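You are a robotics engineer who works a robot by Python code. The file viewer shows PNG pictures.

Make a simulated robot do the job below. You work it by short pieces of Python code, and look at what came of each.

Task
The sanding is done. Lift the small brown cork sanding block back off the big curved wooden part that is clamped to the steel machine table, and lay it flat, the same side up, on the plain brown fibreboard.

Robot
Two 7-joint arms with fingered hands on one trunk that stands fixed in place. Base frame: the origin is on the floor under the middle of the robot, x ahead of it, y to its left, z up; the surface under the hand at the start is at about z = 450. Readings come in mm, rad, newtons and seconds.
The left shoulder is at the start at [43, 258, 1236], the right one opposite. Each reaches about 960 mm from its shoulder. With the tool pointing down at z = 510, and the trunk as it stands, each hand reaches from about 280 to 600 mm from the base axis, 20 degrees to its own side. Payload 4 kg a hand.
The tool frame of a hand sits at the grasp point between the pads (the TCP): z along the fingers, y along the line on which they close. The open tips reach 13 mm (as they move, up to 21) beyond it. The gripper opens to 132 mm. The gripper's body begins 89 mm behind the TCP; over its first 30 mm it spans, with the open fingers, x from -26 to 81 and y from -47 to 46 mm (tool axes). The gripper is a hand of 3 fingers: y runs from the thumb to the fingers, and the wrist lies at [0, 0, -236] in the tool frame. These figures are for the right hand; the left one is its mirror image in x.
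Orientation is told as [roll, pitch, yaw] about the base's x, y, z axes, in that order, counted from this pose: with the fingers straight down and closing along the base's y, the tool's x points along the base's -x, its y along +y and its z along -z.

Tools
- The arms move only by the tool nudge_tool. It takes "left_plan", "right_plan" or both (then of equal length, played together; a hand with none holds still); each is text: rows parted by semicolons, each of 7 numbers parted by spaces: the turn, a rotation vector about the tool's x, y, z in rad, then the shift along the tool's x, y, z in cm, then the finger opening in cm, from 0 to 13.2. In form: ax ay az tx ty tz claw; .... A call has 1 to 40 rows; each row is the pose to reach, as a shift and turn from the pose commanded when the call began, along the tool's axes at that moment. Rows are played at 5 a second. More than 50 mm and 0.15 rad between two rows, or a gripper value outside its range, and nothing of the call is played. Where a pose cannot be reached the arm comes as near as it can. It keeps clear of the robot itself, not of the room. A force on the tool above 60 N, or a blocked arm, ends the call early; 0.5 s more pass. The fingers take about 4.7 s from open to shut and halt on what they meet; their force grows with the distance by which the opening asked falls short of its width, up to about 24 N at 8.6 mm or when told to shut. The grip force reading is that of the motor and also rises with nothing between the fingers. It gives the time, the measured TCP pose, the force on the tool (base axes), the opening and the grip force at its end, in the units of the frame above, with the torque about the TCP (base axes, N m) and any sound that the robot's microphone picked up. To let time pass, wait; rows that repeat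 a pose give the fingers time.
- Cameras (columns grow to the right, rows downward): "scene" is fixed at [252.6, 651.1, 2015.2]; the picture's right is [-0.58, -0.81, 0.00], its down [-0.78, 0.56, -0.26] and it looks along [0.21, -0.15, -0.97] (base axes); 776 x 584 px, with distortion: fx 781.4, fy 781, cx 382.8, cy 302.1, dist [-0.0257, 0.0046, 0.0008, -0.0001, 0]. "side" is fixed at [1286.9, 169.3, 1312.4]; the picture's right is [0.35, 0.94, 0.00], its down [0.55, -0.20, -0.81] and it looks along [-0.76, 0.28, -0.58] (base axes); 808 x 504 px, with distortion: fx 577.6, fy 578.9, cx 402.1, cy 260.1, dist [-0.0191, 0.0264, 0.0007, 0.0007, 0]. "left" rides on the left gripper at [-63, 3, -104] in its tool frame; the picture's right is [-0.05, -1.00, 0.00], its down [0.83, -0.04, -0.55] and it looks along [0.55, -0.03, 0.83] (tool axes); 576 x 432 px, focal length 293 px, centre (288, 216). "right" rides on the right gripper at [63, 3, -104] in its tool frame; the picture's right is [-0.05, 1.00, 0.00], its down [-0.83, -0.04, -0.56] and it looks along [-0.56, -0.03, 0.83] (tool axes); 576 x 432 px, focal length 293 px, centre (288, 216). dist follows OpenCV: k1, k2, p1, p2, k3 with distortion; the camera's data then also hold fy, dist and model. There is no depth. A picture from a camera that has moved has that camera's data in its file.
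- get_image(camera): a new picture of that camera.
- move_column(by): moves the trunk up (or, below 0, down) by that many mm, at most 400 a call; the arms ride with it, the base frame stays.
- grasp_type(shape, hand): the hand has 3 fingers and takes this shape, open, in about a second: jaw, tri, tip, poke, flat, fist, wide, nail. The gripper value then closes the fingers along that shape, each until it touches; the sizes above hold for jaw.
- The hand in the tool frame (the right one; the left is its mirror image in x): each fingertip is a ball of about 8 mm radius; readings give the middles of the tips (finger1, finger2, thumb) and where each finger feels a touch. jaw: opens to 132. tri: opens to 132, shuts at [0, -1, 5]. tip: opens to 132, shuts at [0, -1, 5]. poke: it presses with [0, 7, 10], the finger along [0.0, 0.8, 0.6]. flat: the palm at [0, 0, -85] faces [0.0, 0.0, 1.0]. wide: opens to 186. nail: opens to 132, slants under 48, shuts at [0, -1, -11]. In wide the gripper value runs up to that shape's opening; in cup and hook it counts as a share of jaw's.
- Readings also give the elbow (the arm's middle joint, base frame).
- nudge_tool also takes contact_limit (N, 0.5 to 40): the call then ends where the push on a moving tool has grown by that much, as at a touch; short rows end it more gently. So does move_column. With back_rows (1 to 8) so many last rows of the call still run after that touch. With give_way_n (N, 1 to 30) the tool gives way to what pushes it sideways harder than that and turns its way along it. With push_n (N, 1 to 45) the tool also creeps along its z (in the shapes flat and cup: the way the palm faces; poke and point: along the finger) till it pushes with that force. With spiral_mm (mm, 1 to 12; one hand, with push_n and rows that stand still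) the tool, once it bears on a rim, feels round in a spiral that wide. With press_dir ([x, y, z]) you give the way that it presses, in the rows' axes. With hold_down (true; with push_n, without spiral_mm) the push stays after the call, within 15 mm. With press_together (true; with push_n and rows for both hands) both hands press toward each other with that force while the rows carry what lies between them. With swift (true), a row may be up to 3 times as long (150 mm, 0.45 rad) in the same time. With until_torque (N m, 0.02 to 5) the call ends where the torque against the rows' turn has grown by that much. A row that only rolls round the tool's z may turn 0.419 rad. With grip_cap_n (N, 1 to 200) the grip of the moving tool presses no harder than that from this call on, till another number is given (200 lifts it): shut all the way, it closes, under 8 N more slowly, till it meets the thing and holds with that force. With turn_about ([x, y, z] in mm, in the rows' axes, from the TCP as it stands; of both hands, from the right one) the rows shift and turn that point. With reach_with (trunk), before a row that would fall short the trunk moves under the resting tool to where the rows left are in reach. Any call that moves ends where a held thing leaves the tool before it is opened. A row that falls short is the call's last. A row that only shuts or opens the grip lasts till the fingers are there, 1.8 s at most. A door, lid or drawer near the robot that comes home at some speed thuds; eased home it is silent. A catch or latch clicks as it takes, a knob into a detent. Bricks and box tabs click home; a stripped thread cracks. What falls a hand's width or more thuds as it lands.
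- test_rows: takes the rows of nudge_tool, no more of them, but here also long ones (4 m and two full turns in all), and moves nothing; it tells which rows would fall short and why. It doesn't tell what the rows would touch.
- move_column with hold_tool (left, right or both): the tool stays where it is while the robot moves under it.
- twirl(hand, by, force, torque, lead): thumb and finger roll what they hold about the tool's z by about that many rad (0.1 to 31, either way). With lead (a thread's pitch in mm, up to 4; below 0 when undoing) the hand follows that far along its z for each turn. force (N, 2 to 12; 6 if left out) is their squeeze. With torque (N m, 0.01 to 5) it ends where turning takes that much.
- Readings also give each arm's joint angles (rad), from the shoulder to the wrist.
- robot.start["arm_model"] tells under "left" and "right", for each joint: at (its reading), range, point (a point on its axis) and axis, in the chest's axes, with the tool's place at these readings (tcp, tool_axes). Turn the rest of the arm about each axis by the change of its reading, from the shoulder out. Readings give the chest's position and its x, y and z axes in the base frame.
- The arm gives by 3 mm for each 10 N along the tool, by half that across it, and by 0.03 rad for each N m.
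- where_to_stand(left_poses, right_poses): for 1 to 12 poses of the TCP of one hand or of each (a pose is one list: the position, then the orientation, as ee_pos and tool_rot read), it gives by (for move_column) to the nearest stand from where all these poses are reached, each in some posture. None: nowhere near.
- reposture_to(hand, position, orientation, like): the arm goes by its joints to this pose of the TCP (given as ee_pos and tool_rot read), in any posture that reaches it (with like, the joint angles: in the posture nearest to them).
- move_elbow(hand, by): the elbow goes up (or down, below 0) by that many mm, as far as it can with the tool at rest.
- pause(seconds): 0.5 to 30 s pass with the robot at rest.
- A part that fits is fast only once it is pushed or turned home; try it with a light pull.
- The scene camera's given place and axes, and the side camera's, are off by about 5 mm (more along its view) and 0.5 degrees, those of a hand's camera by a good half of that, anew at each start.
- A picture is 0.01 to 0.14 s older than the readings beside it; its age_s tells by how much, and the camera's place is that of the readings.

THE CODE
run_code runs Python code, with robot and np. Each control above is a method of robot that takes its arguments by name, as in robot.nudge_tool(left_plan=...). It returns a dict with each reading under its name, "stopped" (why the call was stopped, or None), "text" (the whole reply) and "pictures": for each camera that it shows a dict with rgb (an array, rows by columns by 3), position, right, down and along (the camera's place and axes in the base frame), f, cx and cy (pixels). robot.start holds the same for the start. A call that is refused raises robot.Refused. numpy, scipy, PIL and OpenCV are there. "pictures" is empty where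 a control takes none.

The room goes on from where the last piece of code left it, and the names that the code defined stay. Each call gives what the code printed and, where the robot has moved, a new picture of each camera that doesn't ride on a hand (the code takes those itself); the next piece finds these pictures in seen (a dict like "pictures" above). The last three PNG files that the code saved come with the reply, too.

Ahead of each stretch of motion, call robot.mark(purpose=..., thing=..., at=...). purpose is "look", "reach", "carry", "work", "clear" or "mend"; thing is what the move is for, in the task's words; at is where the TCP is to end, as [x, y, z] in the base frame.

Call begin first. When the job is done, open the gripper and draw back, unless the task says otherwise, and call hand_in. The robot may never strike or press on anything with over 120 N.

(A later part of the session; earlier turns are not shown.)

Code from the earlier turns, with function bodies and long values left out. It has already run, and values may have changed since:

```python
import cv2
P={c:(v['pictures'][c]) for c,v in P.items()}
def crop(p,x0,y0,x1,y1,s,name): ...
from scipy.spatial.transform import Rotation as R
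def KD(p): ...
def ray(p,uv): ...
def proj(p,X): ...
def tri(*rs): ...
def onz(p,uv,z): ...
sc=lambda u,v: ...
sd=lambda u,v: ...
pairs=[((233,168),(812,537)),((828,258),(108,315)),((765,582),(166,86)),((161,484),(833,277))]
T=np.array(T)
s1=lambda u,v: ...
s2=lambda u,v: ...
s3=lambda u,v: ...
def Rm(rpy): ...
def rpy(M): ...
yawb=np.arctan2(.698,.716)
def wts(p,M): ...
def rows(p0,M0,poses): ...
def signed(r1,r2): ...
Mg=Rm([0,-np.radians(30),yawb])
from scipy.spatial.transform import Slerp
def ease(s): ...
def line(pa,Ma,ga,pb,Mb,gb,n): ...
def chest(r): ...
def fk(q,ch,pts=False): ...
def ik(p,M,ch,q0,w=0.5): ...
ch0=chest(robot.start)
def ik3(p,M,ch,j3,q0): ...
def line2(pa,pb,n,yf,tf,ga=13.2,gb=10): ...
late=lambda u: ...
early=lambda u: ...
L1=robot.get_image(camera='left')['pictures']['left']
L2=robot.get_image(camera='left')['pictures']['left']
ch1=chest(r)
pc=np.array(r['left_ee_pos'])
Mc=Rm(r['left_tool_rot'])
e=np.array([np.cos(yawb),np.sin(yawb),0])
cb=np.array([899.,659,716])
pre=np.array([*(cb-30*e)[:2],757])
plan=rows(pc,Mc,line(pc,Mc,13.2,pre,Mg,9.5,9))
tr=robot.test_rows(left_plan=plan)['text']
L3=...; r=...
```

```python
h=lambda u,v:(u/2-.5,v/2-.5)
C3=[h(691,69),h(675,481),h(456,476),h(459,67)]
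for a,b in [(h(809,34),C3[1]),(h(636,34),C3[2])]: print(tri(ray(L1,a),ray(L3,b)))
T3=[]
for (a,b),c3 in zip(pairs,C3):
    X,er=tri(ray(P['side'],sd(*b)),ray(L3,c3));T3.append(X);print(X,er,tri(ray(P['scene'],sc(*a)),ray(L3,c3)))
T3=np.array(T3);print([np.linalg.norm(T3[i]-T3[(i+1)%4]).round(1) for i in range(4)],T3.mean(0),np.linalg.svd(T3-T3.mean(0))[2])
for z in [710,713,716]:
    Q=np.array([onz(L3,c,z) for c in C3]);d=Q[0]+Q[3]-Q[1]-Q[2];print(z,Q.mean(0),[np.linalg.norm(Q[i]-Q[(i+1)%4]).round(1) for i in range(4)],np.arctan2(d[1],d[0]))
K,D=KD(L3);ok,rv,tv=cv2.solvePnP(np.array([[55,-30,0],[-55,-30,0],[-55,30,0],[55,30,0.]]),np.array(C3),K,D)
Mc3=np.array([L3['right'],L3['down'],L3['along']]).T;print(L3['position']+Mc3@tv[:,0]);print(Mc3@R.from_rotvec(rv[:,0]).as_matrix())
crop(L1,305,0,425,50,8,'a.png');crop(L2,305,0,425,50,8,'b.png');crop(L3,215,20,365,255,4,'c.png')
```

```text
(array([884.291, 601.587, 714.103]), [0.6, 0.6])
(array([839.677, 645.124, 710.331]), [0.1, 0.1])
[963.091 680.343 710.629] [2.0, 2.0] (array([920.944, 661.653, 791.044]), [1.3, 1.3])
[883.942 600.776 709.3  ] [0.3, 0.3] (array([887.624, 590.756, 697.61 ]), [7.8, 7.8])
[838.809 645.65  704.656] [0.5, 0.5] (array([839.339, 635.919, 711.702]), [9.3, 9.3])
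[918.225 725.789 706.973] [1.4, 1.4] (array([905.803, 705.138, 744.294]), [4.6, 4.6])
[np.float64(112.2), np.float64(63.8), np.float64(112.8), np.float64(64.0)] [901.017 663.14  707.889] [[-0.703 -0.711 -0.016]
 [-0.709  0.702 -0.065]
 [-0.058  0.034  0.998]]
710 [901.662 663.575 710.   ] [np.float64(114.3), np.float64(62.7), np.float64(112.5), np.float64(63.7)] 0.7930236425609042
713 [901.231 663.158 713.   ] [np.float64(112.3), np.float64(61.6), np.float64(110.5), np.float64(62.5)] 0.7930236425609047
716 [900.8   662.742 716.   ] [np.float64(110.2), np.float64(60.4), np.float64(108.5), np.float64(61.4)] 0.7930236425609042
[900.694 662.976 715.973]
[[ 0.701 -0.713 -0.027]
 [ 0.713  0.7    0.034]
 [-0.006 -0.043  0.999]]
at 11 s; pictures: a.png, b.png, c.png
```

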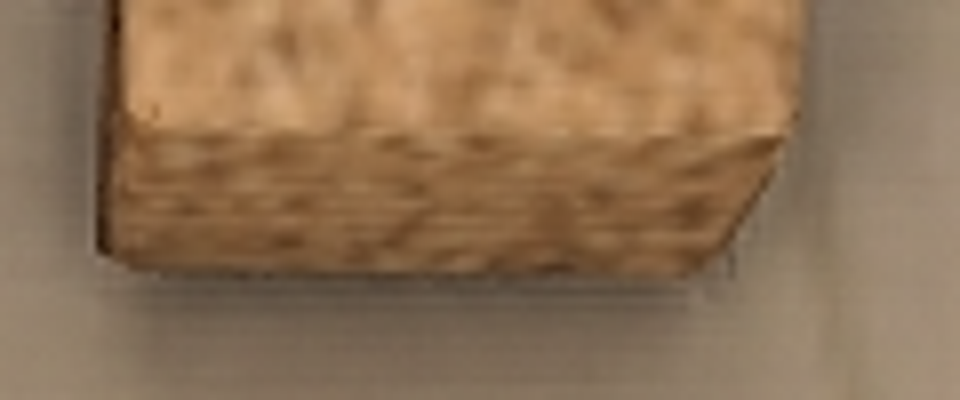

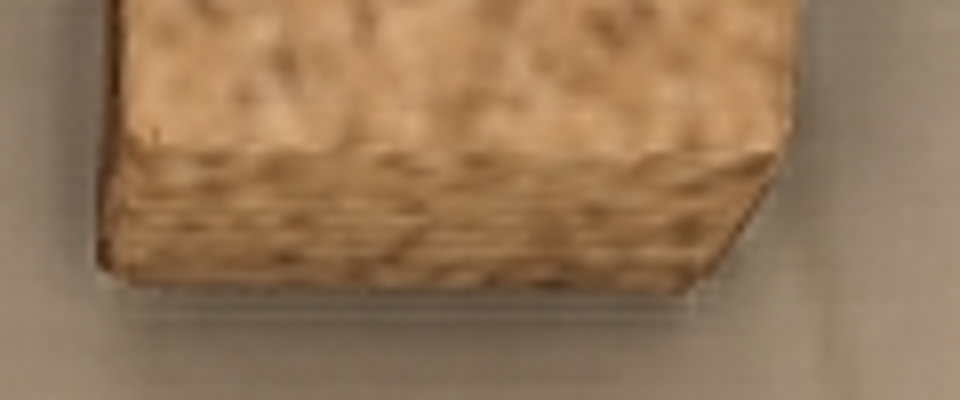

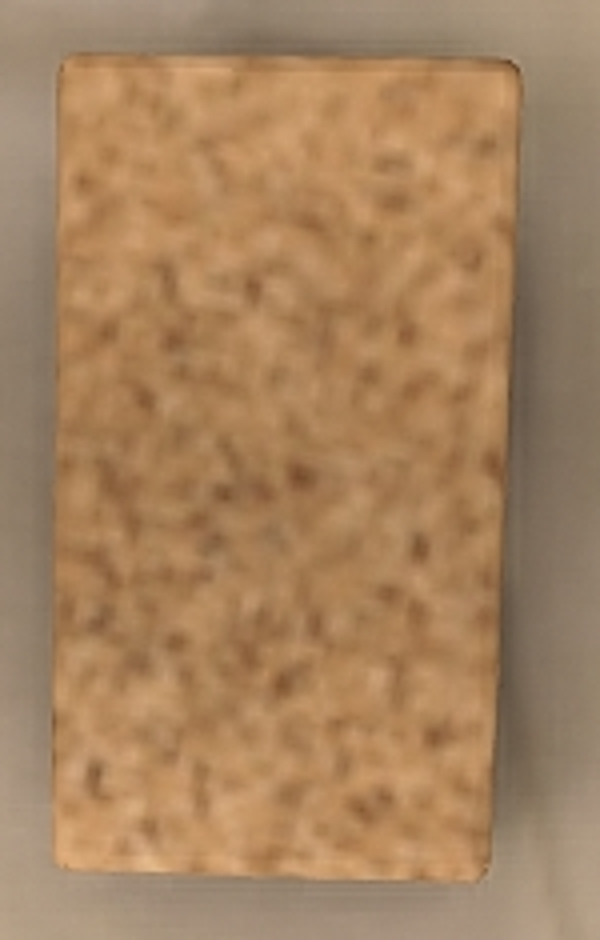

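```python
yb=0.793;e=np.array([np.cos(yb),np.sin(yb),0]);nc=np.array([862,623.3,712.2])
for Lx,vt_,vb in [(L1,134,273),(L2,151,290)]:
    zz=[]
    for v in (vt_,vb):
        o,d=ray(Lx,(305+430/8-.5,v/8-.5));zz.append((o+d*((nc-o)@e)/(d@e))[2])
    print(zz,zz[0]-zz[1])
Rb=R.from_euler('xyz',[-0.045,0,yb]).as_matrix()
Mrel=Rm([0,-np.radians(30),0]);Mg2=Rb@Mrel
g=np.array([901.2,663.1,707])-12*e
pc=np.array(r['left_ee_pos']);Mc=Rm(r['left_tool_rot'])
print(g,ik(g,Mg2,chest(r),np.array(r['left_joint angles'])))
plan=rows(pc,Mc,line(pc,Mc,9.5,g,Mg2,8.2,7));print(robot.test_rows(left_plan=plan)['text'])
```

```text
[np.float64(712.3585092184352), np.float64(689.6577096120493)] 22.700799606385885
[np.float64(714.1484198296272), np.float64(691.0578498889469)] 23.090569940680325
[892.779 654.55  707.   ] (array([ 1.881,  0.716, -0.624,  0.455, -2.532,  1.234, -1.163]), np.float64(0.0014351247213988734))
every row is in reach
left fingertips at the last pose, as now bent (base frame): [[864.0, 701.0, 707.0], [850.0, 686.0, 695.0], [935.0, 617.0, 706.0]]
at 11 s; pictures: scene, side
```

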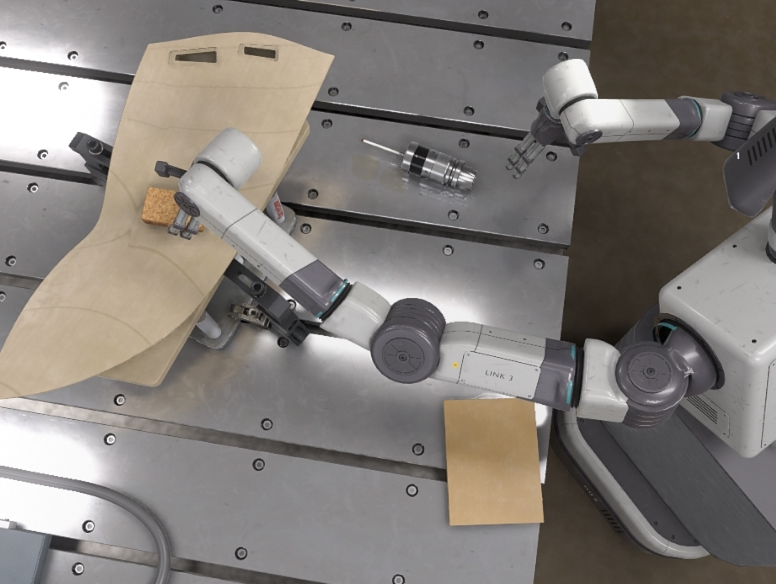

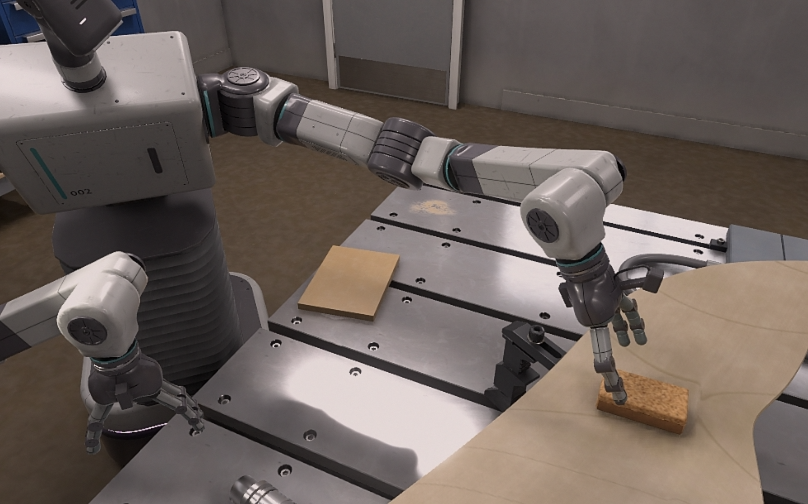

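```python
g[2]=708
plan=rows(pc,Mc,line(pc,Mc,9.5,g,Mg2,7.8,7))
robot.mark(purpose='reach',thing='cork sanding block',at=g.tolist())
r=robot.nudge_tool(left_plan=plan,contact_limit=4);print(r['stopped']);print(r['text'])
L4=robot.get_image(camera='left')['pictures']['left'];crop(L4,0,0,576,432,2,'a.png')
S4=robot.get_image(camera='side')['pictures']['side'];crop(S4,585,340,705,445,8,'b.png')
```

```text
None
time_s: 14.1
left_ee_pos: [893.1, 652.5, 708.7]
left_tool_rot: [-0.047, -0.52, 0.813]
left_contact_force: [-0.1, -0.2, -0.2]
left_moment: [-0.01, -0.03, 0.02]
left_gripper_width: 77.6
left_grasp_force: 0.1
left_shape: jaw
left_fingertips: [[-12.3, 46.7, 4.5], [11.7, 47.3, 5.6], [-0.2, -48.4, 3.8]]
left_joint angles: [1.873, 0.733, -0.639, 0.508, -2.517, 1.264, -1.145]
left_elbow: [436.7, 472.0, 882.2]
right_ee_pos: [635.5, 0.2, 594.9]
right_tool_rot: [-0.003, 0.002, 0.0]
right_contact_force: [-0.1, 0.1, 0.3]
right_moment: [-0.01, -0.01, -0.02]
right_gripper_width: 131.8
right_grasp_force: 0.1
right_shape: jaw
right_fingertips: [[12.0, 74.4, 5.5], [-11.7, 74.9, 5.3], [-0.2, -74.3, 3.9]]
right_joint angles: [1.333, 0.185, -1.002, 1.81, 0.846, -2.021, -0.346]
right_elbow: [433.0, -294.6, 694.7]
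left joints allow a turn about the tool's z of: [1.745, -4.189]
trunk travel left (down, up): [-6.0, 456.0]
chest position: [145.6, 2.3, 934.4]
chest axes: [[0.8612, -0.001, -0.5083], [0.0, 1.0, -0.0019], [0.5083, 0.0017, 0.8612]]
at 14 s; pictures: scene, side, a.png, b.png
```

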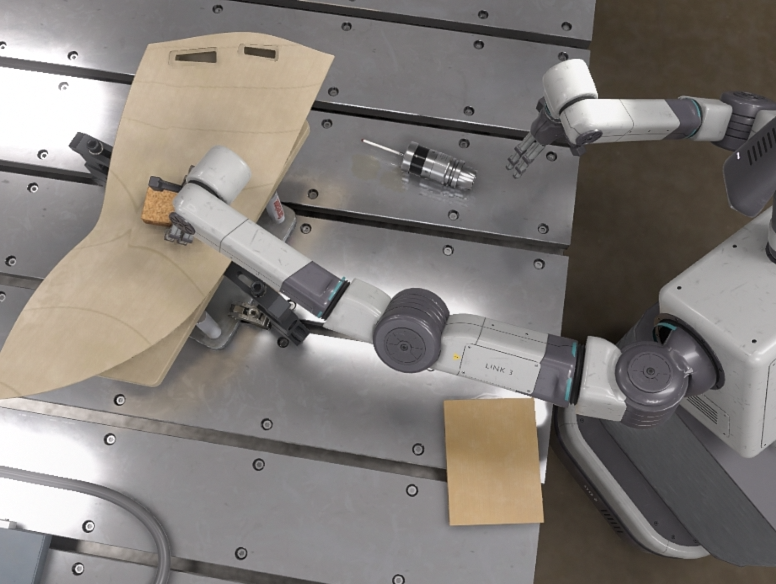

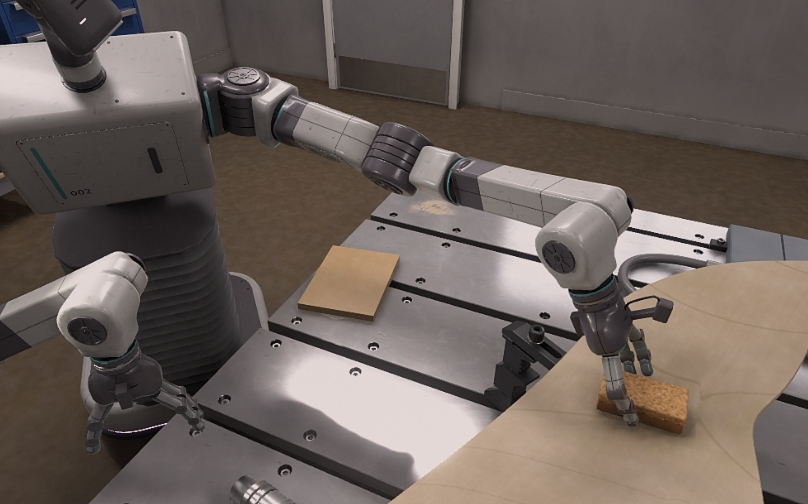

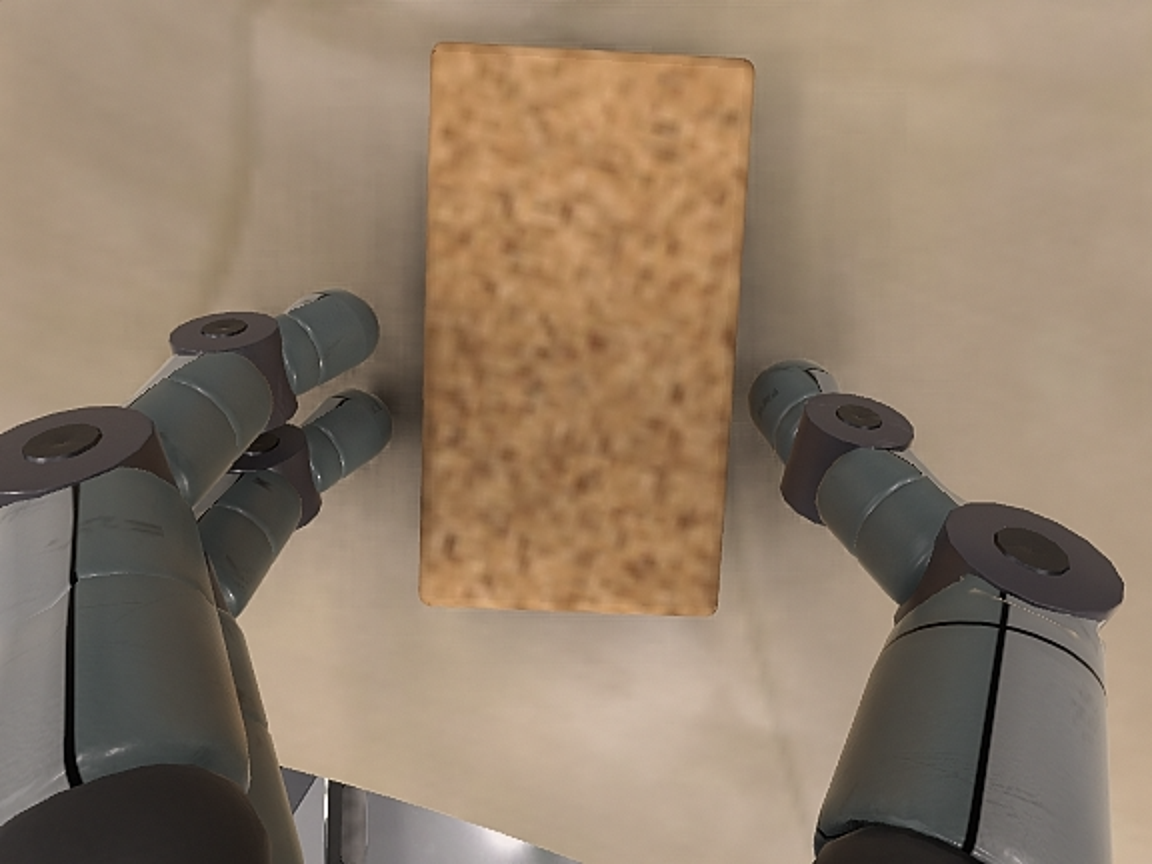

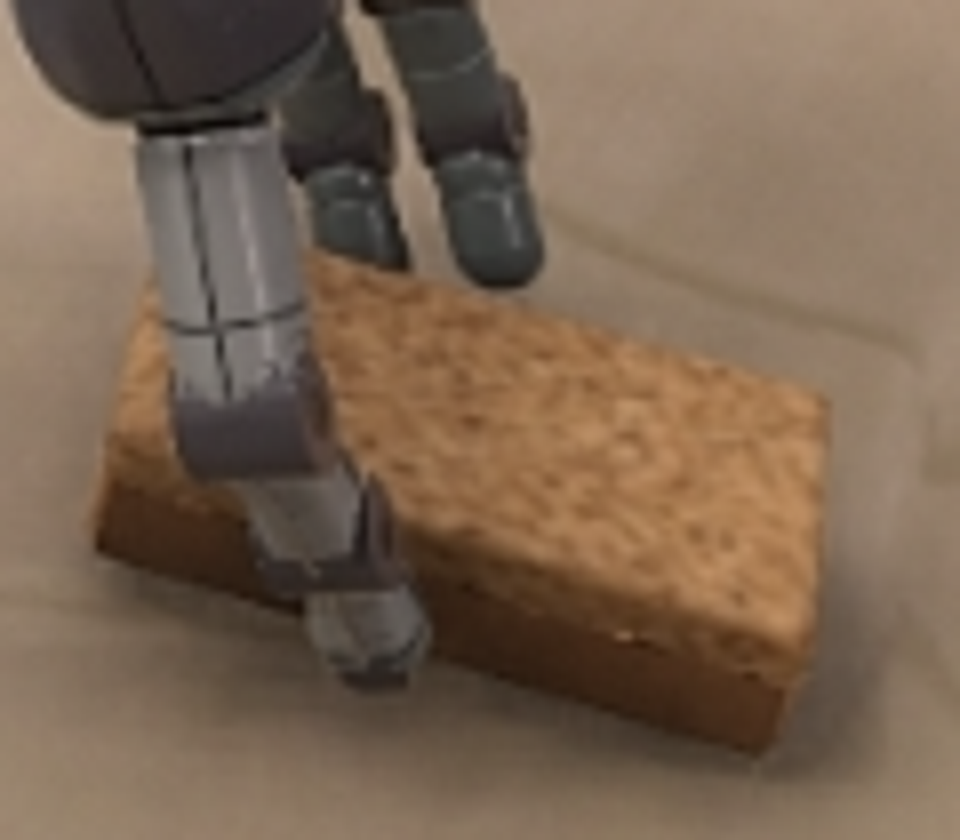

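```python
pc=np.array(r['left_ee_pos']);Mc=Rm(r['left_tool_rot'])
tips=pc+np.array(r['left_fingertips'])@Mc.T;print(tips)
print((proj(S4,tips)+.5-[585,340])*8, (proj(L4,tips)+.5)*2)
C4=[h(755,59),h(718,616),h(419,605),h(431,42)]
T4=np.array([tri(ray(L3,a),ray(L4,b))[0] for a,b in zip(C3,C4)]);print(T4)
for a,b in [(h(809,34),C4[1]),(h(636,34),C4[2])]: print(tri(ray(L1,a),ray(L4,b)))
T5=np.array([tri(ray(P['side'],sd(*b)),ray(L4,c))[0] for (a,b),c in zip(pairs,C4)]);print(T5)
for z in [707,710,713,716]:
    o=[]
    for Lx,Cx in [(L3,C3),(L4,C4)]:
        Q=np.array([onz(Lx,c,z) for c in Cx]);o.append((Q.mean(0),np.mean([np.linalg.norm(Q[0]-Q[2]),np.linalg.norm(Q[1]-Q[3])]).round(1)))
    print(z,o)
```

```text
[[868.991 694.585 709.007]
 [854.663 680.24  696.104]
 [928.985 619.823 707.479]]
[[503.622 233.756]
 [367.875 249.334]
 [372.451 612.319]] [[349.195 332.504]
 [365.295 428.698]
 [799.945 407.157]]
[[954.401 677.292 729.783]
 [884.753 602.65  717.457]
 [840.016 644.614 709.248]
 [923.032 733.877 693.287]]
(array([885.249, 600.889, 713.788]), [0.4, 0.4])
(array([840.412, 644.685, 709.518]), [0.7, 0.7])
[[964.13  678.574 712.556]
 [885.265 599.178 711.381]
 [840.412 643.962 707.08 ]
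 [919.308 723.933 708.828]]
707 [(array([902.093, 663.992, 707.   ]), np.float64(132.2)), (array([903.624, 662.031, 707.   ]), np.float64(134.2))]
710 [(array([901.662, 663.575, 710.   ]), np.float64(129.8)), (array([903.273, 661.99 , 710.   ]), np.float64(131.0))]
713 [(array([901.231, 663.158, 713.   ]), np.float64(127.5)), (array([902.923, 661.948, 713.   ]), np.float64(127.7))]
716 [(array([900.8  , 662.742, 716.   ]), np.float64(125.2)), (array([902.572, 661.906, 716.   ]), np.float64(124.5))]
at 14 s; pictures: none, as the robot has not moved
```

```python
g2=pc+[0,0,-2.6]-1.0*Mc[:,1]
plan=rows(pc,Mc,[((pc+g2)/2,Mc,7.3),(g2,Mc,6.8),(g2,Mc,4.5)])
robot.mark(purpose='reach',thing='cork sanding block',at=g2.tolist())
r=robot.nudge_tool(left_plan=plan,grip_cap_n=12);print(r['stopped']);print('\n'.join(l for l in r['text'].split('\n') if not l.startswith('right')))
L5=robot.get_image(camera='left')['pictures']['left'];crop(L5,0,0,576,432,2,'a.png')
S5=robot.get_image(camera='side')['pictures']['side'];crop(S5,585,340,705,445,8,'b.png')
```

```text
None
time_s: 15.8
left_ee_pos: [893.0, 653.3, 707.0]
left_tool_rot: [-0.047, -0.523, 0.813]
left_contact_force: [-0.1, -1.0, 0.5]
left_moment: [0.0, 0.03, 0.0]
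left_gripper_width: 57.0
left_grasp_force: 12.0
left_shape: jaw
left_fingertips: [[-11.6, 35.8, 4.8], [11.9, 35.9, 5.2], [-0.3, -37.3, 3.8]]
left_touch: [[-11.5, 31.4, 5.3], [12.1, 30.9, 5.4], [-0.5, -31.5, 3.8]]
left_joint angles: [1.874, 0.728, -0.639, 0.496, -2.52, 1.257, -1.148]
left_elbow: [435.1, 471.3, 883.7]
left joints allow a turn about the tool's z of: [1.745, -4.189]
trunk travel left (down, up): [-6.0, 456.0]
chest position: [145.5, 2.3, 934.4]
chest axes: [[0.8612, -0.001, -0.5082], [0.0, 1.0, -0.0019], [0.5082, 0.0016, 0.8612]]
at 16 s; pictures: scene, side, a.png, b.png
```

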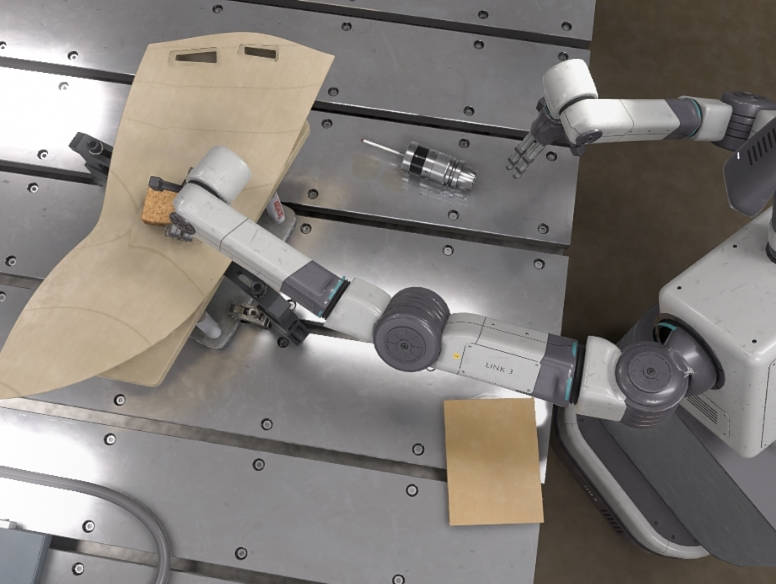

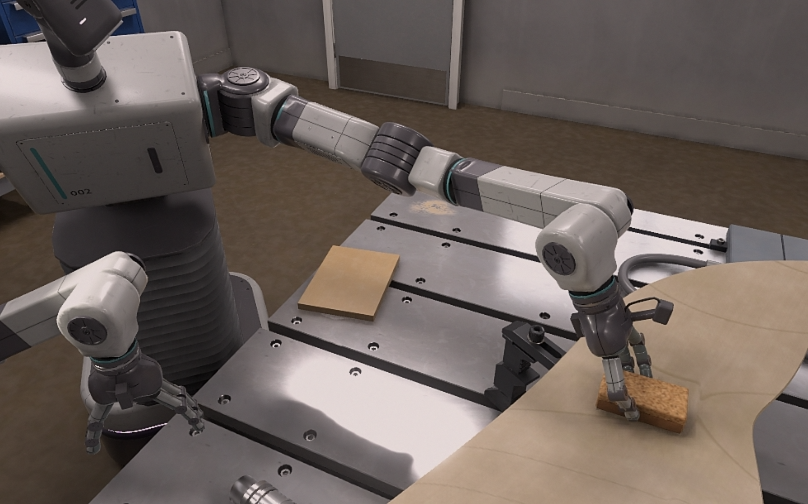

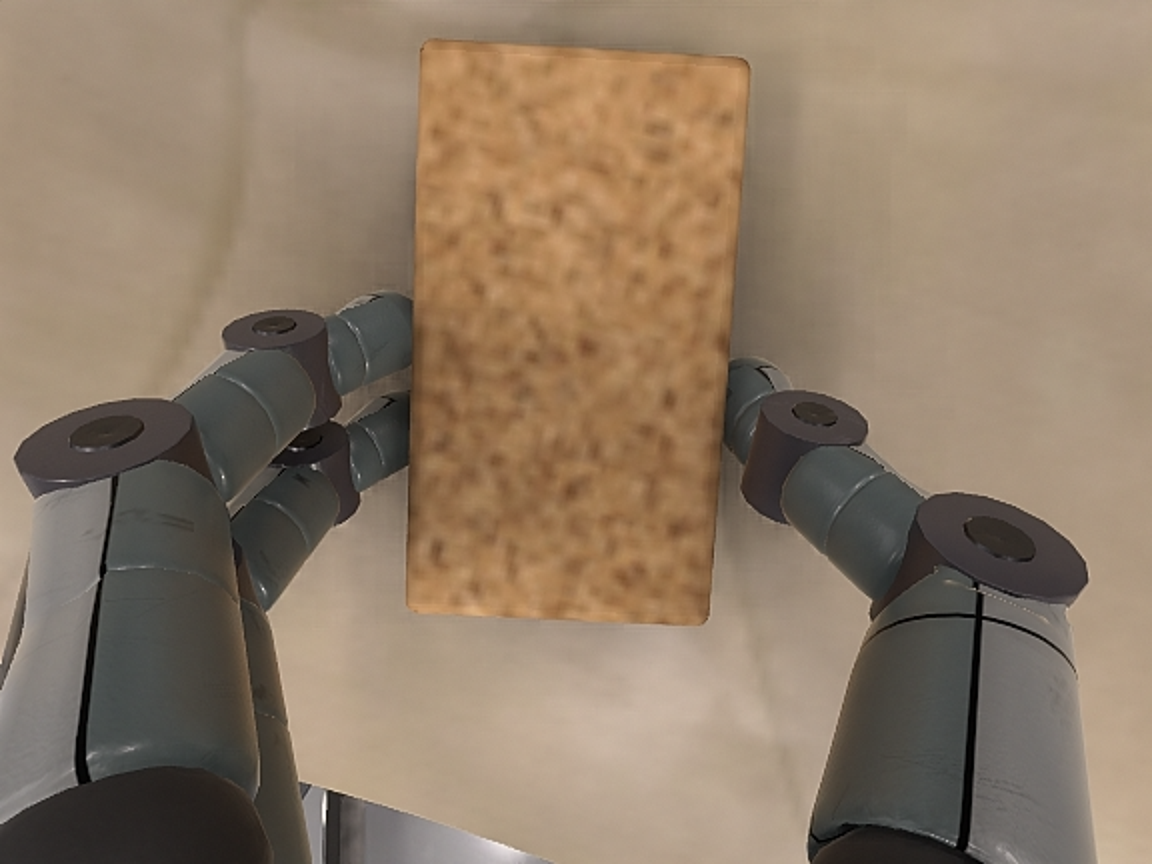

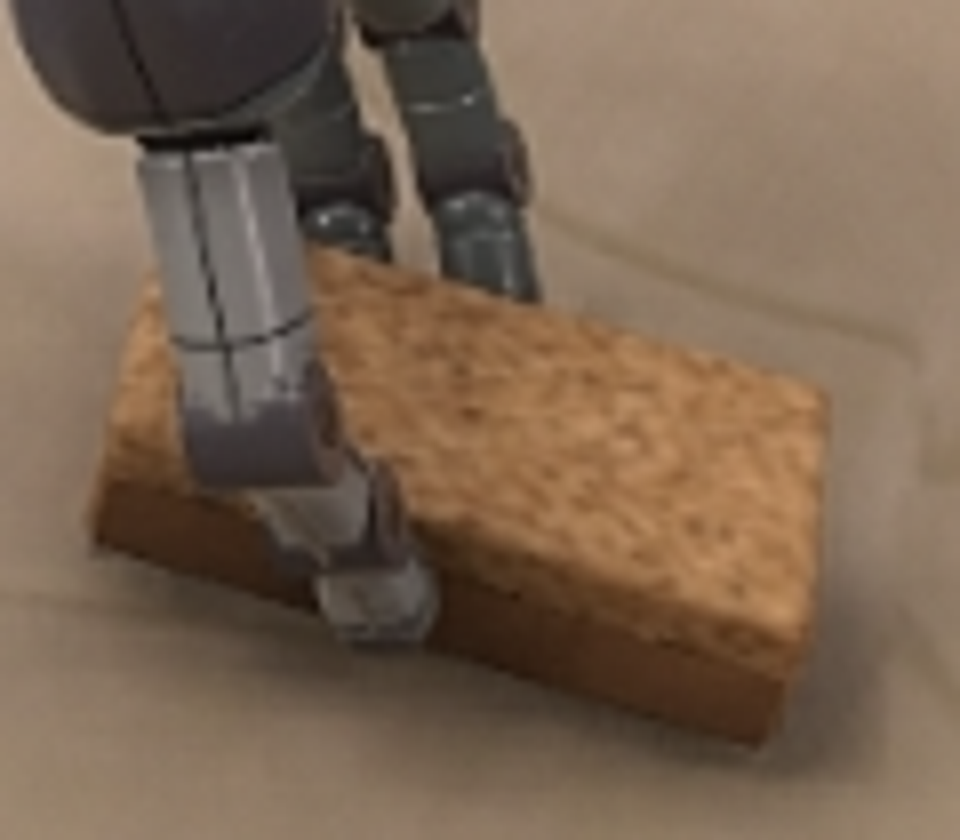

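```python
from scipy.interpolate import BSpline
pc=np.array(r['left_ee_pos']);Mc=Rm(r['left_tool_rot']);ch1=chest(r)
print('clamp',tri(ray(P['side'],(537,330)),ray(L1,h(441,343))))
def spline(ctrl,n):
    ctrl=np.array(ctrl,float);k=min(3,len(ctrl)-1);t=np.r_[[0]*k,np.linspace(0,1,len(ctrl)-k+1),[1]*k]
    X=BSpline(t,ctrl,k)(np.linspace(0,1,600));s=np.r_[0,np.cumsum(np.linalg.norm(np.diff(X,axis=0),axis=1))];s/=s[-1]
    u=ease(np.arange(1,n+1)/n);return np.array([np.interp(u,s,X[:,i]) for i in range(3)]).T,u
def carry(yw,n=30,bc=np.array([213,437.]),zend=520):
    Me=Rm([0,-np.radians(30),np.radians(yw)]);ee=np.array([np.cos(np.radians(yw)),np.sin(np.radians(yw))]);pe=bc-12*ee
    X,u=spline([pc,pc+[-3,-2,55],[800,625,785],[520,560,760],[*(pe+[25,15]),640],[*pe,zend]],n)
    sl=Slerp([0,1],R.from_matrix([Mc,Me]))
    return [(x,sl(ease(np.clip((s-.05)/.85,0,1))).as_matrix(),4.5) for x,s in zip(X,u)]
for yw in [-34,-20,-10,0,10,20,30,45,56,70,90]:
    L=carry(yw);L2_=L+[(np.r_[L[-1][0][:2],484],L[-1][1],4.5)]
    print(yw,robot.test_rows(left_plan=rows(pc,Mc,L2_))['text'].split('\n')[0])
```

```text
clamp (array([704.393, 621.397, 664.083]), [0.7, 0.7])
-34 left hand would fall short: row 19, 20, 21, 22, 23, 24, 25, 26, 27, 28, 29, 30, 31 (row 19: joint 2 at its end (1 is at the shoulder); short by 10.0 mm and 0.017 rad; another posture of the arm reaches the last pose; with reach_with the robot looks for a place from which the rows are in reach)
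-20 left hand would fall short: row 19, 20, 21, 22, 23, 24, 25, 26, 27, 28, 29, 30, 31 (row 19: joint 2 at its end (1 is at the shoulder); short by 25.0 mm and 0.052 rad; another posture of the arm reaches the last pose; with reach_with the robot looks for a place from which the rows are in reach)
-10 left hand would fall short: row 19, 20, 21, 22, 23, 24, 25, 26, 27, 28, 29, 30, 31 (row 19: joint 2 at its end (1 is at the shoulder); short by 29.0 mm and 0.052 rad; another posture of the arm reaches the last pose; with reach_with the robot looks for a place from which the rows are in reach)
0 left hand would fall short: row 19, 20, 21, 22, 23, 24, 25, 26, 27, 28, 29, 30, 31 (row 19: joint 2 at its end (1 is at the shoulder); short by 29.0 mm and 0.035 rad; another posture of the arm reaches the last pose; with reach_with the robot looks for a place from which the rows are in reach)
10 left hand would fall short: row 19, 20, 21, 22, 23, 24, 25, 26, 27, 28, 29, 30, 31 (row 19: joint 2 at its end (1 is at the shoulder); short by 26.0 mm and 0.035 rad; another posture of the arm reaches the last pose; with reach_with the robot looks for a place from which the rows are in reach)
20 left hand would fall short: row 19, 20, 21, 22, 23, 24, 25, 26, 27, 28, 29, 30, 31 (row 19: joint 2, 4 at its end (1 is at the shoulder); short by 20.0 mm and 0.017 rad; another posture of the arm reaches the last pose; with reach_with the robot looks for a place from which the rows are in reach)
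30 left hand would fall short: row 19, 20, 21, 22, 23, 24, 25, 26, 27, 28, 29, 30, 31 (row 19: joint 2, 4 at its end (1 is at the shoulder); short by 33.0 mm and 0.017 rad; another posture of the arm reaches the last pose; with reach_with the robot looks for a place from which the rows are in reach)
45 left hand would fall short: row 19, 20, 21, 22, 23, 24, 25, 26, 27, 28, 29, 30, 31 (row 19: joint 2, 4 at its end (1 is at the shoulder); short by 40.0 mm and 0.0 rad; another posture of the arm reaches the last pose; with reach_with the robot looks for a place from which the rows are in reach)
56 left hand would fall short: row 19, 20, 21, 22, 23, 24, 25, 26, 27, 28, 29, 30, 31 (row 19: joint 2, 4 at its end (1 is at the shoulder); short by 40.0 mm and 0.017 rad; the last pose is in reach with the trunk moved by 50.0 mm; with reach_with the robot looks for a place from which the rows are in reach)
70 left hand would fall short: row 19, 20, 21, 22, 23, 24, 25, 26, 27, 28, 29, 30, 31 (row 19: joint 2, 4 at its end (1 is at the shoulder); short by 29.0 mm and 0.017 rad; the last pose is in reach with the trunk moved by 50.0 mm; with reach_with the robot looks for a place from which the rows are in reach)
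90 left hand would fall short: row 20, 21, 22, 23, 24, 25, 26, 27, 28, 29, 30, 31 (row 20: joint 2, 4 at its end (1 is at the shoulder); short by 39.0 mm and 0.035 rad; the last pose is in reach with the trunk moved by 50.0 mm; with reach_with the robot looks for a place from which the rows are in reach)
at 16 s; pictures: scene, side
```

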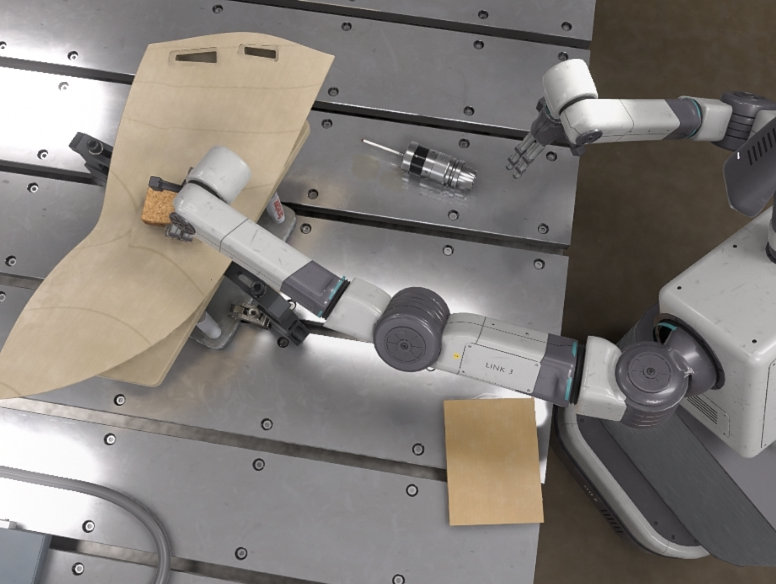

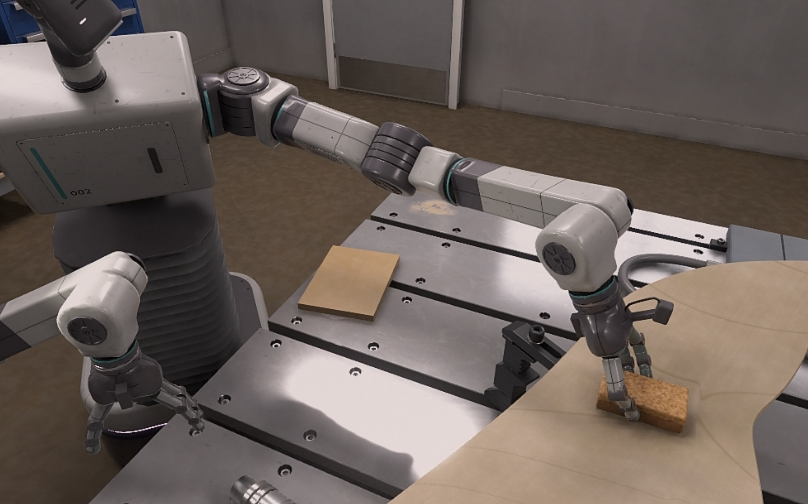

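```python
def chs(by):
    s=by/260;return ch1[0]*(1-s)+ch0[0]*s,Slerp([0,1],R.from_matrix([ch1[1],ch0[1]]))(s).as_matrix()
for by in [160,260]:
  for yw in [-15,0,15,30]:
    Me=Rm([0,-np.radians(30),np.radians(yw)])
    for j3 in [-1.4,-1.0,-.6,-.2]:
        q,cst=ik3(np.array([201,437,486]),Me,chs(by),j3,np.array([.2,.8,j3,1.2,-1.8,.7,-1]))
        print(by,yw,q,round(cst,1),fk(q,chs(by),True)[2][3].round())
pm=np.array([715,575,765.]);Mm=Rm([0,-np.radians(30),np.radians(35)])
X,u=spline([pc,pc+[-2,-1,45],[850,635,770],pm],13);sl=Slerp([0,1],R.from_matrix([Mc,Mm]))
Lift=[(x,sl(ease(np.clip((s-.1)/.9,0,1))).as_matrix(),4.5) for x,s in zip(X,u)]
print(X);print(robot.test_rows(left_plan=rows(pc,Mc,Lift))['text'])
```

```text
160 -15 [ 0.061  1.457 -1.4    1.71  -1.423 -0.541 -2.071] 0.0 [  87.  592. 1043.]
160 -15 [-0.305  1.438 -1.     1.709 -1.455 -0.499 -2.083] 0.0 [  72.  591. 1043.]
160 -15 [-0.65   1.383 -0.6    1.708 -1.512 -0.43  -2.097] 0.0 [  48.  588. 1042.]
160 -15 [-0.914  1.216 -0.2    1.709 -1.682 -0.263 -2.084] 0.0 [  -7.  574. 1037.]
160 0 [ 0.011  1.423 -1.4    1.773 -1.135 -0.682 -2.142] 0.0 [  81.  589. 1033.]
160 0 [-0.351  1.395 -1.     1.771 -1.157 -0.634 -2.182] 0.0 [  60.  588. 1033.]
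160 0 [-0.688  1.314 -0.6    1.768 -1.19  -0.552 -2.253] 0.0 [  26.  582. 1031.]
160 0 [-0.929  1.055 -0.2    1.765 -1.238 -0.347 -2.458] 0.0 [ -54.  550. 1020.]
160 15 [ 0.439  1.496 -1.357  1.985 -2.862  0.571 -0.008] 4302.0 [ 112.  594. 1058.]
160 15 [-0.365  1.343 -1.     1.834 -0.922 -0.771 -2.217] 0.0 [  49.  583. 1020.]
160 15 [-0.693  1.233 -0.6    1.832 -0.947 -0.683 -2.336] 0.0 [   5.  572. 1017.]
160 15 [-0.91   0.887 -0.2    1.834 -0.928 -0.468 -2.708] 0.0 [-95. 517. 999.]
160 30 [ 0.473  1.447 -1.373  2.02  -2.862  0.791  0.26 ] 3870.5 [ 117.  591. 1043.]
160 30 [ 0.081  1.433 -0.965  2.01  -2.862  0.776  0.201] 3751.0 [ 100.  591. 1038.]
160 30 [-0.33   1.375 -0.526  1.993 -2.862  0.749  0.101] 3554.3 [  73.  588. 1030.]
160 30 [-0.859  0.39   0.306  1.941 -2.862  0.448 -0.981] 1446.8 [-171.  396.  951.]
260 -15 [ 0.07   1.101 -1.4    1.23  -1.691 -0.373 -1.804] 0.0 [  44.  547. 1054.]
260 -15 [-0.181  1.061 -1.     1.242 -1.947 -0.249 -1.721] 0.0 [   8.  541. 1049.]
260 -15 [-0.388  0.983 -0.6    1.315 -2.567 -0.075 -1.288] 0.0 [ -29.  531. 1043.]
260 -15 [-0.533  0.899 -0.374  1.408 -2.862  0.011 -1.125] 281.3 [ -63.  517. 1040.]
260 0 [ 0.01   1.074 -1.4    1.289 -1.247 -0.489 -2.025] 0.0 [  32.  542. 1046.]
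260 0 [-0.256  1.015 -1.     1.284 -1.362 -0.372 -2.105] 0.0 [ -11.  532. 1040.]
260 0 [-0.477  0.884 -0.6    1.28  -1.538 -0.216 -2.17 ] 0.0 [ -59.  509. 1029.]
260 0 [-0.594  0.738 -0.206  1.36  -2.518  0.061 -1.434] 0.3 [ -96.  482. 1019.]
260 15 [-0.018  1.041 -1.4    1.357 -0.922 -0.624 -2.123] 0.0 [  26.  535. 1038.]
260 15 [-0.289  0.968 -1.     1.35  -0.989 -0.522 -2.276] 0.0 [ -22.  522. 1030.]
260 15 [-0.513  0.802 -0.6    1.344 -1.043 -0.384 -2.507] 0.0 [ -78.  490. 1017.]
260 15 [-0.619  0.612 -0.063  1.438 -2.862  0.219 -1.019] 158.8 [-116.  451. 1004.]
260 30 [ 0.288  1.098 -1.333  1.508 -2.862  0.604  0.145] 3301.1 [  85.  546. 1058.]
260 30 [-0.082  1.055 -0.867  1.486 -2.862  0.523 -0.091] 2916.9 [  30.  541. 1046.]
260 30 [-0.479  0.807 -0.287  1.445 -2.862  0.39  -0.529] 2084.5 [ -63.  497. 1017.]
260 30 [-0.627  0.449  0.085  1.455 -2.862  0.318 -0.993] 750.2 [-135.  408.  986.]
[[892.738 653.177 710.723]
 [890.846 652.341 720.894]
 [884.054 649.395 734.799]
 [869.858 643.238 747.412]
 [850.218 634.678 755.951]
 [827.888 624.899 761.095]
 [804.663 614.688 763.96 ]
 [781.89  604.643 765.341]
 [760.755 595.297 765.793]
 [742.391 587.16  765.716]
 [727.909 580.734 765.416]
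 [718.411 576.516 765.122]
 [715.    575.    765.   ]]
every row is in reach
left fingertips at the last pose, as now bent (base frame): [[706.0, 611.0, 766.0], [689.0, 599.0, 754.0], [740.0, 545.0, 761.0]]
at 16 s; pictures: scene, side
```

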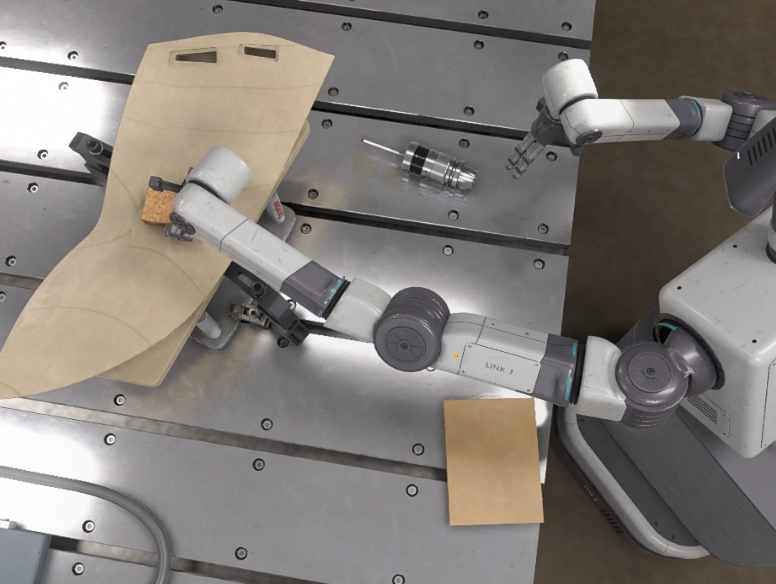

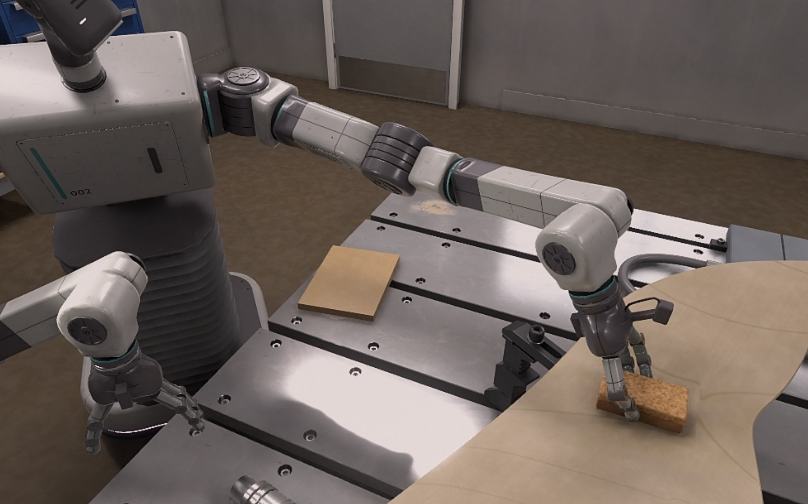

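```python
def show(r): print(r['stopped']);print('\n'.join(l for l in r['text'].split('\n') if not l.startswith('right') or 'ee_pos' in l))
robot.mark(purpose='carry',thing='cork sanding block',at=[202,440,486])
r=robot.nudge_tool(left_plan=rows(pc,Mc,Lift));show(r)
L6=robot.get_image(camera='left')['pictures']['left'];crop(L6,0,0,576,432,2,'a.png')
```

```text
None
time_s: 18.8
left_ee_pos: [715.6, 574.8, 764.6]
left_tool_rot: [-0.006, -0.521, 0.619]
left_contact_force: [-0.9, 0.2, -0.7]
left_moment: [0.02, 0.01, -0.01]
left_gripper_width: 57.0
left_grasp_force: 12.0
left_shape: jaw
left_fingertips: [[-11.6, 35.8, 4.8], [11.9, 35.9, 5.2], [-0.3, -37.3, 3.8]]
left_touch: [[-11.3, 30.6, 4.7], [12.2, 30.2, 5.0], [-0.2, -30.4, 4.3]]
left_joint angles: [1.424, 1.358, -0.581, 1.588, -2.051, 1.497, -0.857]
left_elbow: [258.6, 589.1, 884.0]
right_ee_pos: [635.5, 0.2, 594.8]
left joints allow a turn about the tool's z of: [2.094, -4.363]
trunk travel left (down, up): [-6.0, 456.0]
chest position: [144.8, 2.5, 934.5]
chest axes: [[0.8616, -0.0011, -0.5076], [0.0, 1.0, -0.0022], [0.5076, 0.0019, 0.8616]]
at 19 s; pictures: scene, side, a.png
```

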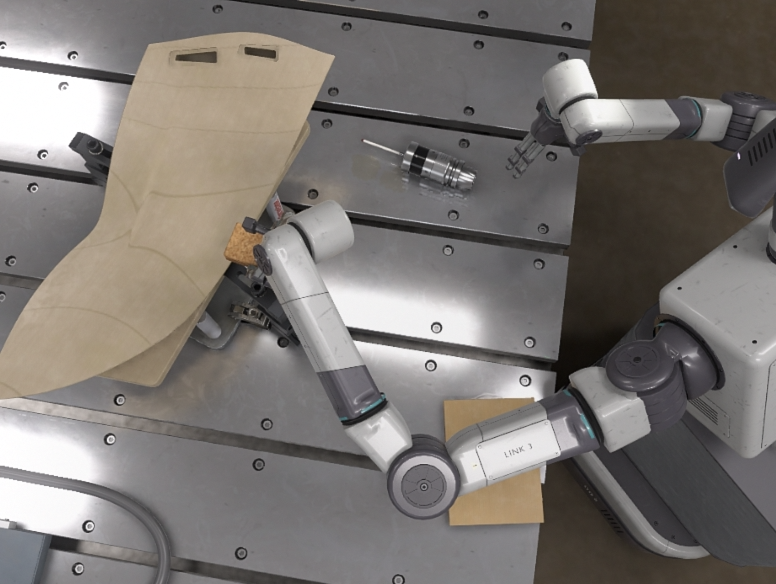

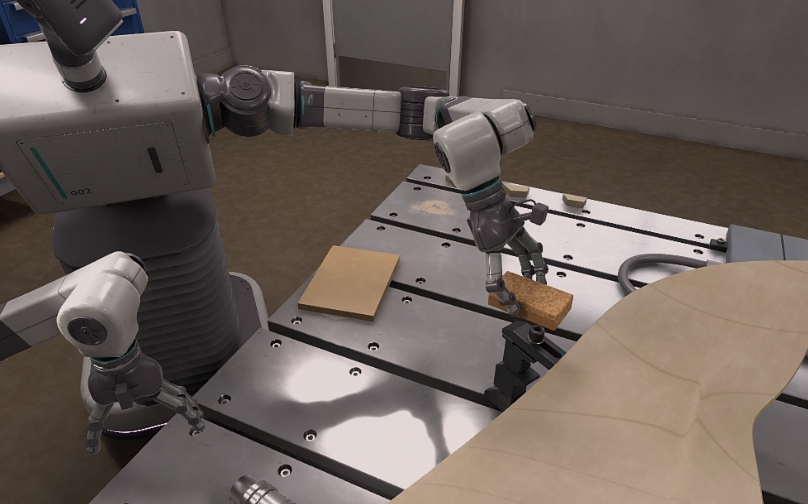

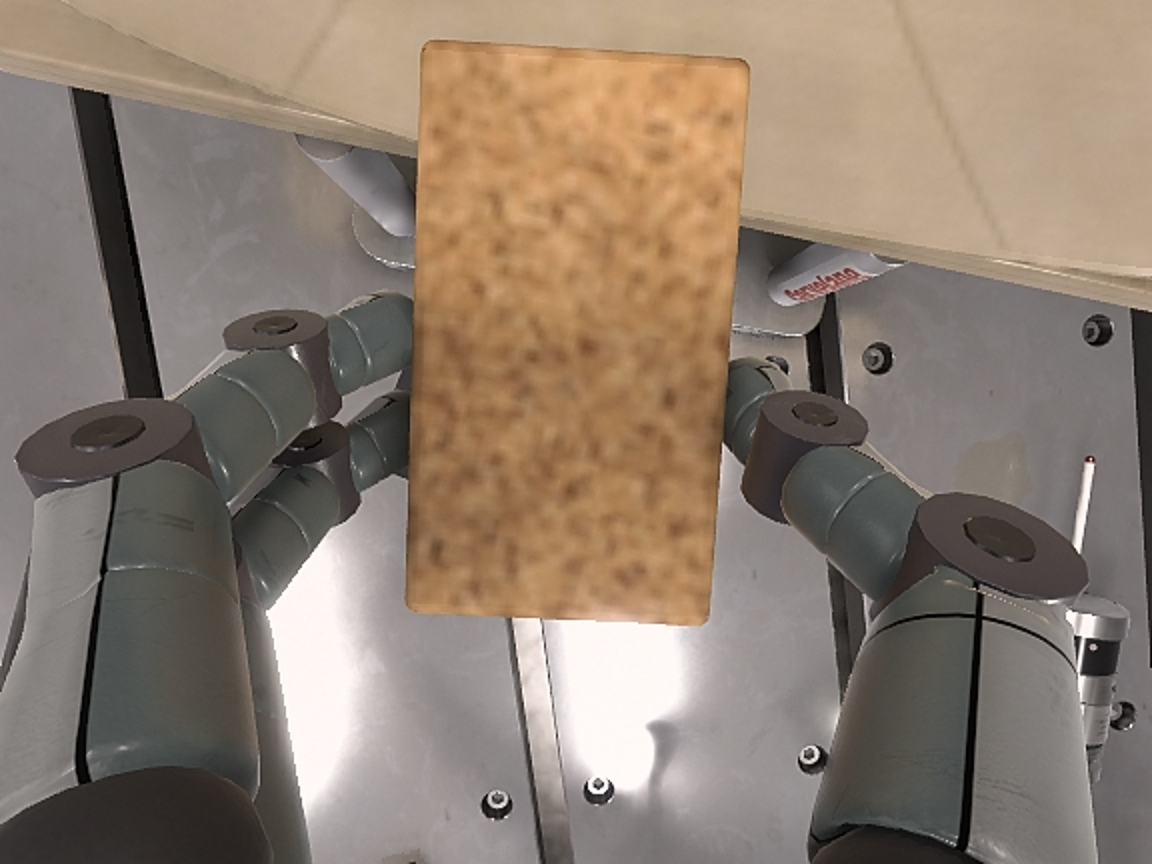

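```python
r=robot.move_column(by=250,hold_tool='left');show(r)
pc=np.array(r['left_ee_pos']);Mc=Rm(r['left_tool_rot']);ch2=chest(r)
def carry(yw,n=24,bc=np.array([213,438.]),zend=525,a=0,b=.9):
    Me=Rm([0,-np.radians(30),np.radians(yw)]);ee=np.array([np.cos(np.radians(yw)),np.sin(np.radians(yw))]);pe=bc-12*ee
    X,u=spline([pc,[520,525,760],[*(pe+[45,15]),640],[*pe,zend]],n)
    sl=Slerp([0,1],R.from_matrix([Mc,Me]))
    return [(x,sl(np.clip((s-a)/(b-a),0,1)).as_matrix(),4.5) for x,s in zip(X,u)]
for yw in [-34,-20,-10,0,10,20,30,56]:
  for b in [.6,1.]:
    L=carry(yw,b=b);L2_=L+[(np.r_[L[-1][0][:2],484],L[-1][1],4.5),(np.r_[L[-1][0][:2],600],L[-1][1],8)]
    print(yw,b,robot.test_rows(left_plan=rows(pc,Mc,L2_))['text'].split('\n')[0][:200])
```

```text
None
time_s: 23.1
left_ee_pos: [714.8, 575.3, 762.8]
left_tool_rot: [-0.002, -0.522, 0.615]
left_contact_force: [0.1, 0.6, -1.1]
left_moment: [0.03, 0.01, 0.0]
left_gripper_width: 56.5
left_grasp_force: 12.2
left_shape: jaw
left_fingertips: [[-11.6, 35.8, 4.8], [11.9, 35.9, 5.2], [-0.3, -37.3, 3.8]]
left_touch: [[-12.4, 31.7, 4.1], [11.3, 31.7, 4.2], [0.2, -31.6, 4.4]]
left_joint angles: [1.021, 0.813, -0.925, 0.771, -2.265, 0.894, -0.965]
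left_elbow: [255.6, 487.2, 1083.8]
right_ee_pos: [635.5, 0.9, 844.9]
trunk travel left (down, up): [-256.0, 206.0]
chest position: [12.3, 2.9, 1227.6]
chest axes: [[0.9934, -0.0003, -0.1148], [0.0, 1.0, -0.0021], [0.1148, 0.0021, 0.9934]]
-34 0.6 left hand would fall short: row 19, 20, 21, 22, 23, 24, 25, 26 (row 19: joint 7 at its end (1 is at the shoulder); short by 3.0 mm and 0.0 rad; another posture of the arm reaches the last pose; with r
-34 1.0 every row is in reach
-20 0.6 left hand would fall short: row 25 (row 25: joint 7 at its end (1 is at the shoulder); short by 40.0 mm and 0.0 rad; another posture of the arm reaches the last pose; with reach_with the robot looks f
-20 1.0 every row is in reach
-10 0.6 every row is in reach
-10 1.0 every row is in reach
0 0.6 every row is in reach
0 1.0 every row is in reach
10 0.6 every row is in reach
10 1.0 every row is in reach
20 0.6 every row is in reach
20 1.0 every row is in reach
30 0.6 every row is in reach
30 1.0 every row is in reach
56 0.6 left hand would fall short: row 21, 22, 23, 24, 26 (row 21: joint 3, 5 at its end (1 is at the shoulder); short by 10.0 mm and 0.017 rad; another posture of the arm reaches the last pose; with reach_w
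56 1.0 left hand would fall short: row 20, 21, 22, 23, 24, 26 (row 20: joint 3, 5 at its end (1 is at the shoulder); short by 26.0 mm and 0.017 rad; another posture of the arm reaches the last pose; with rea
at 23 s; pictures: scene, side
```

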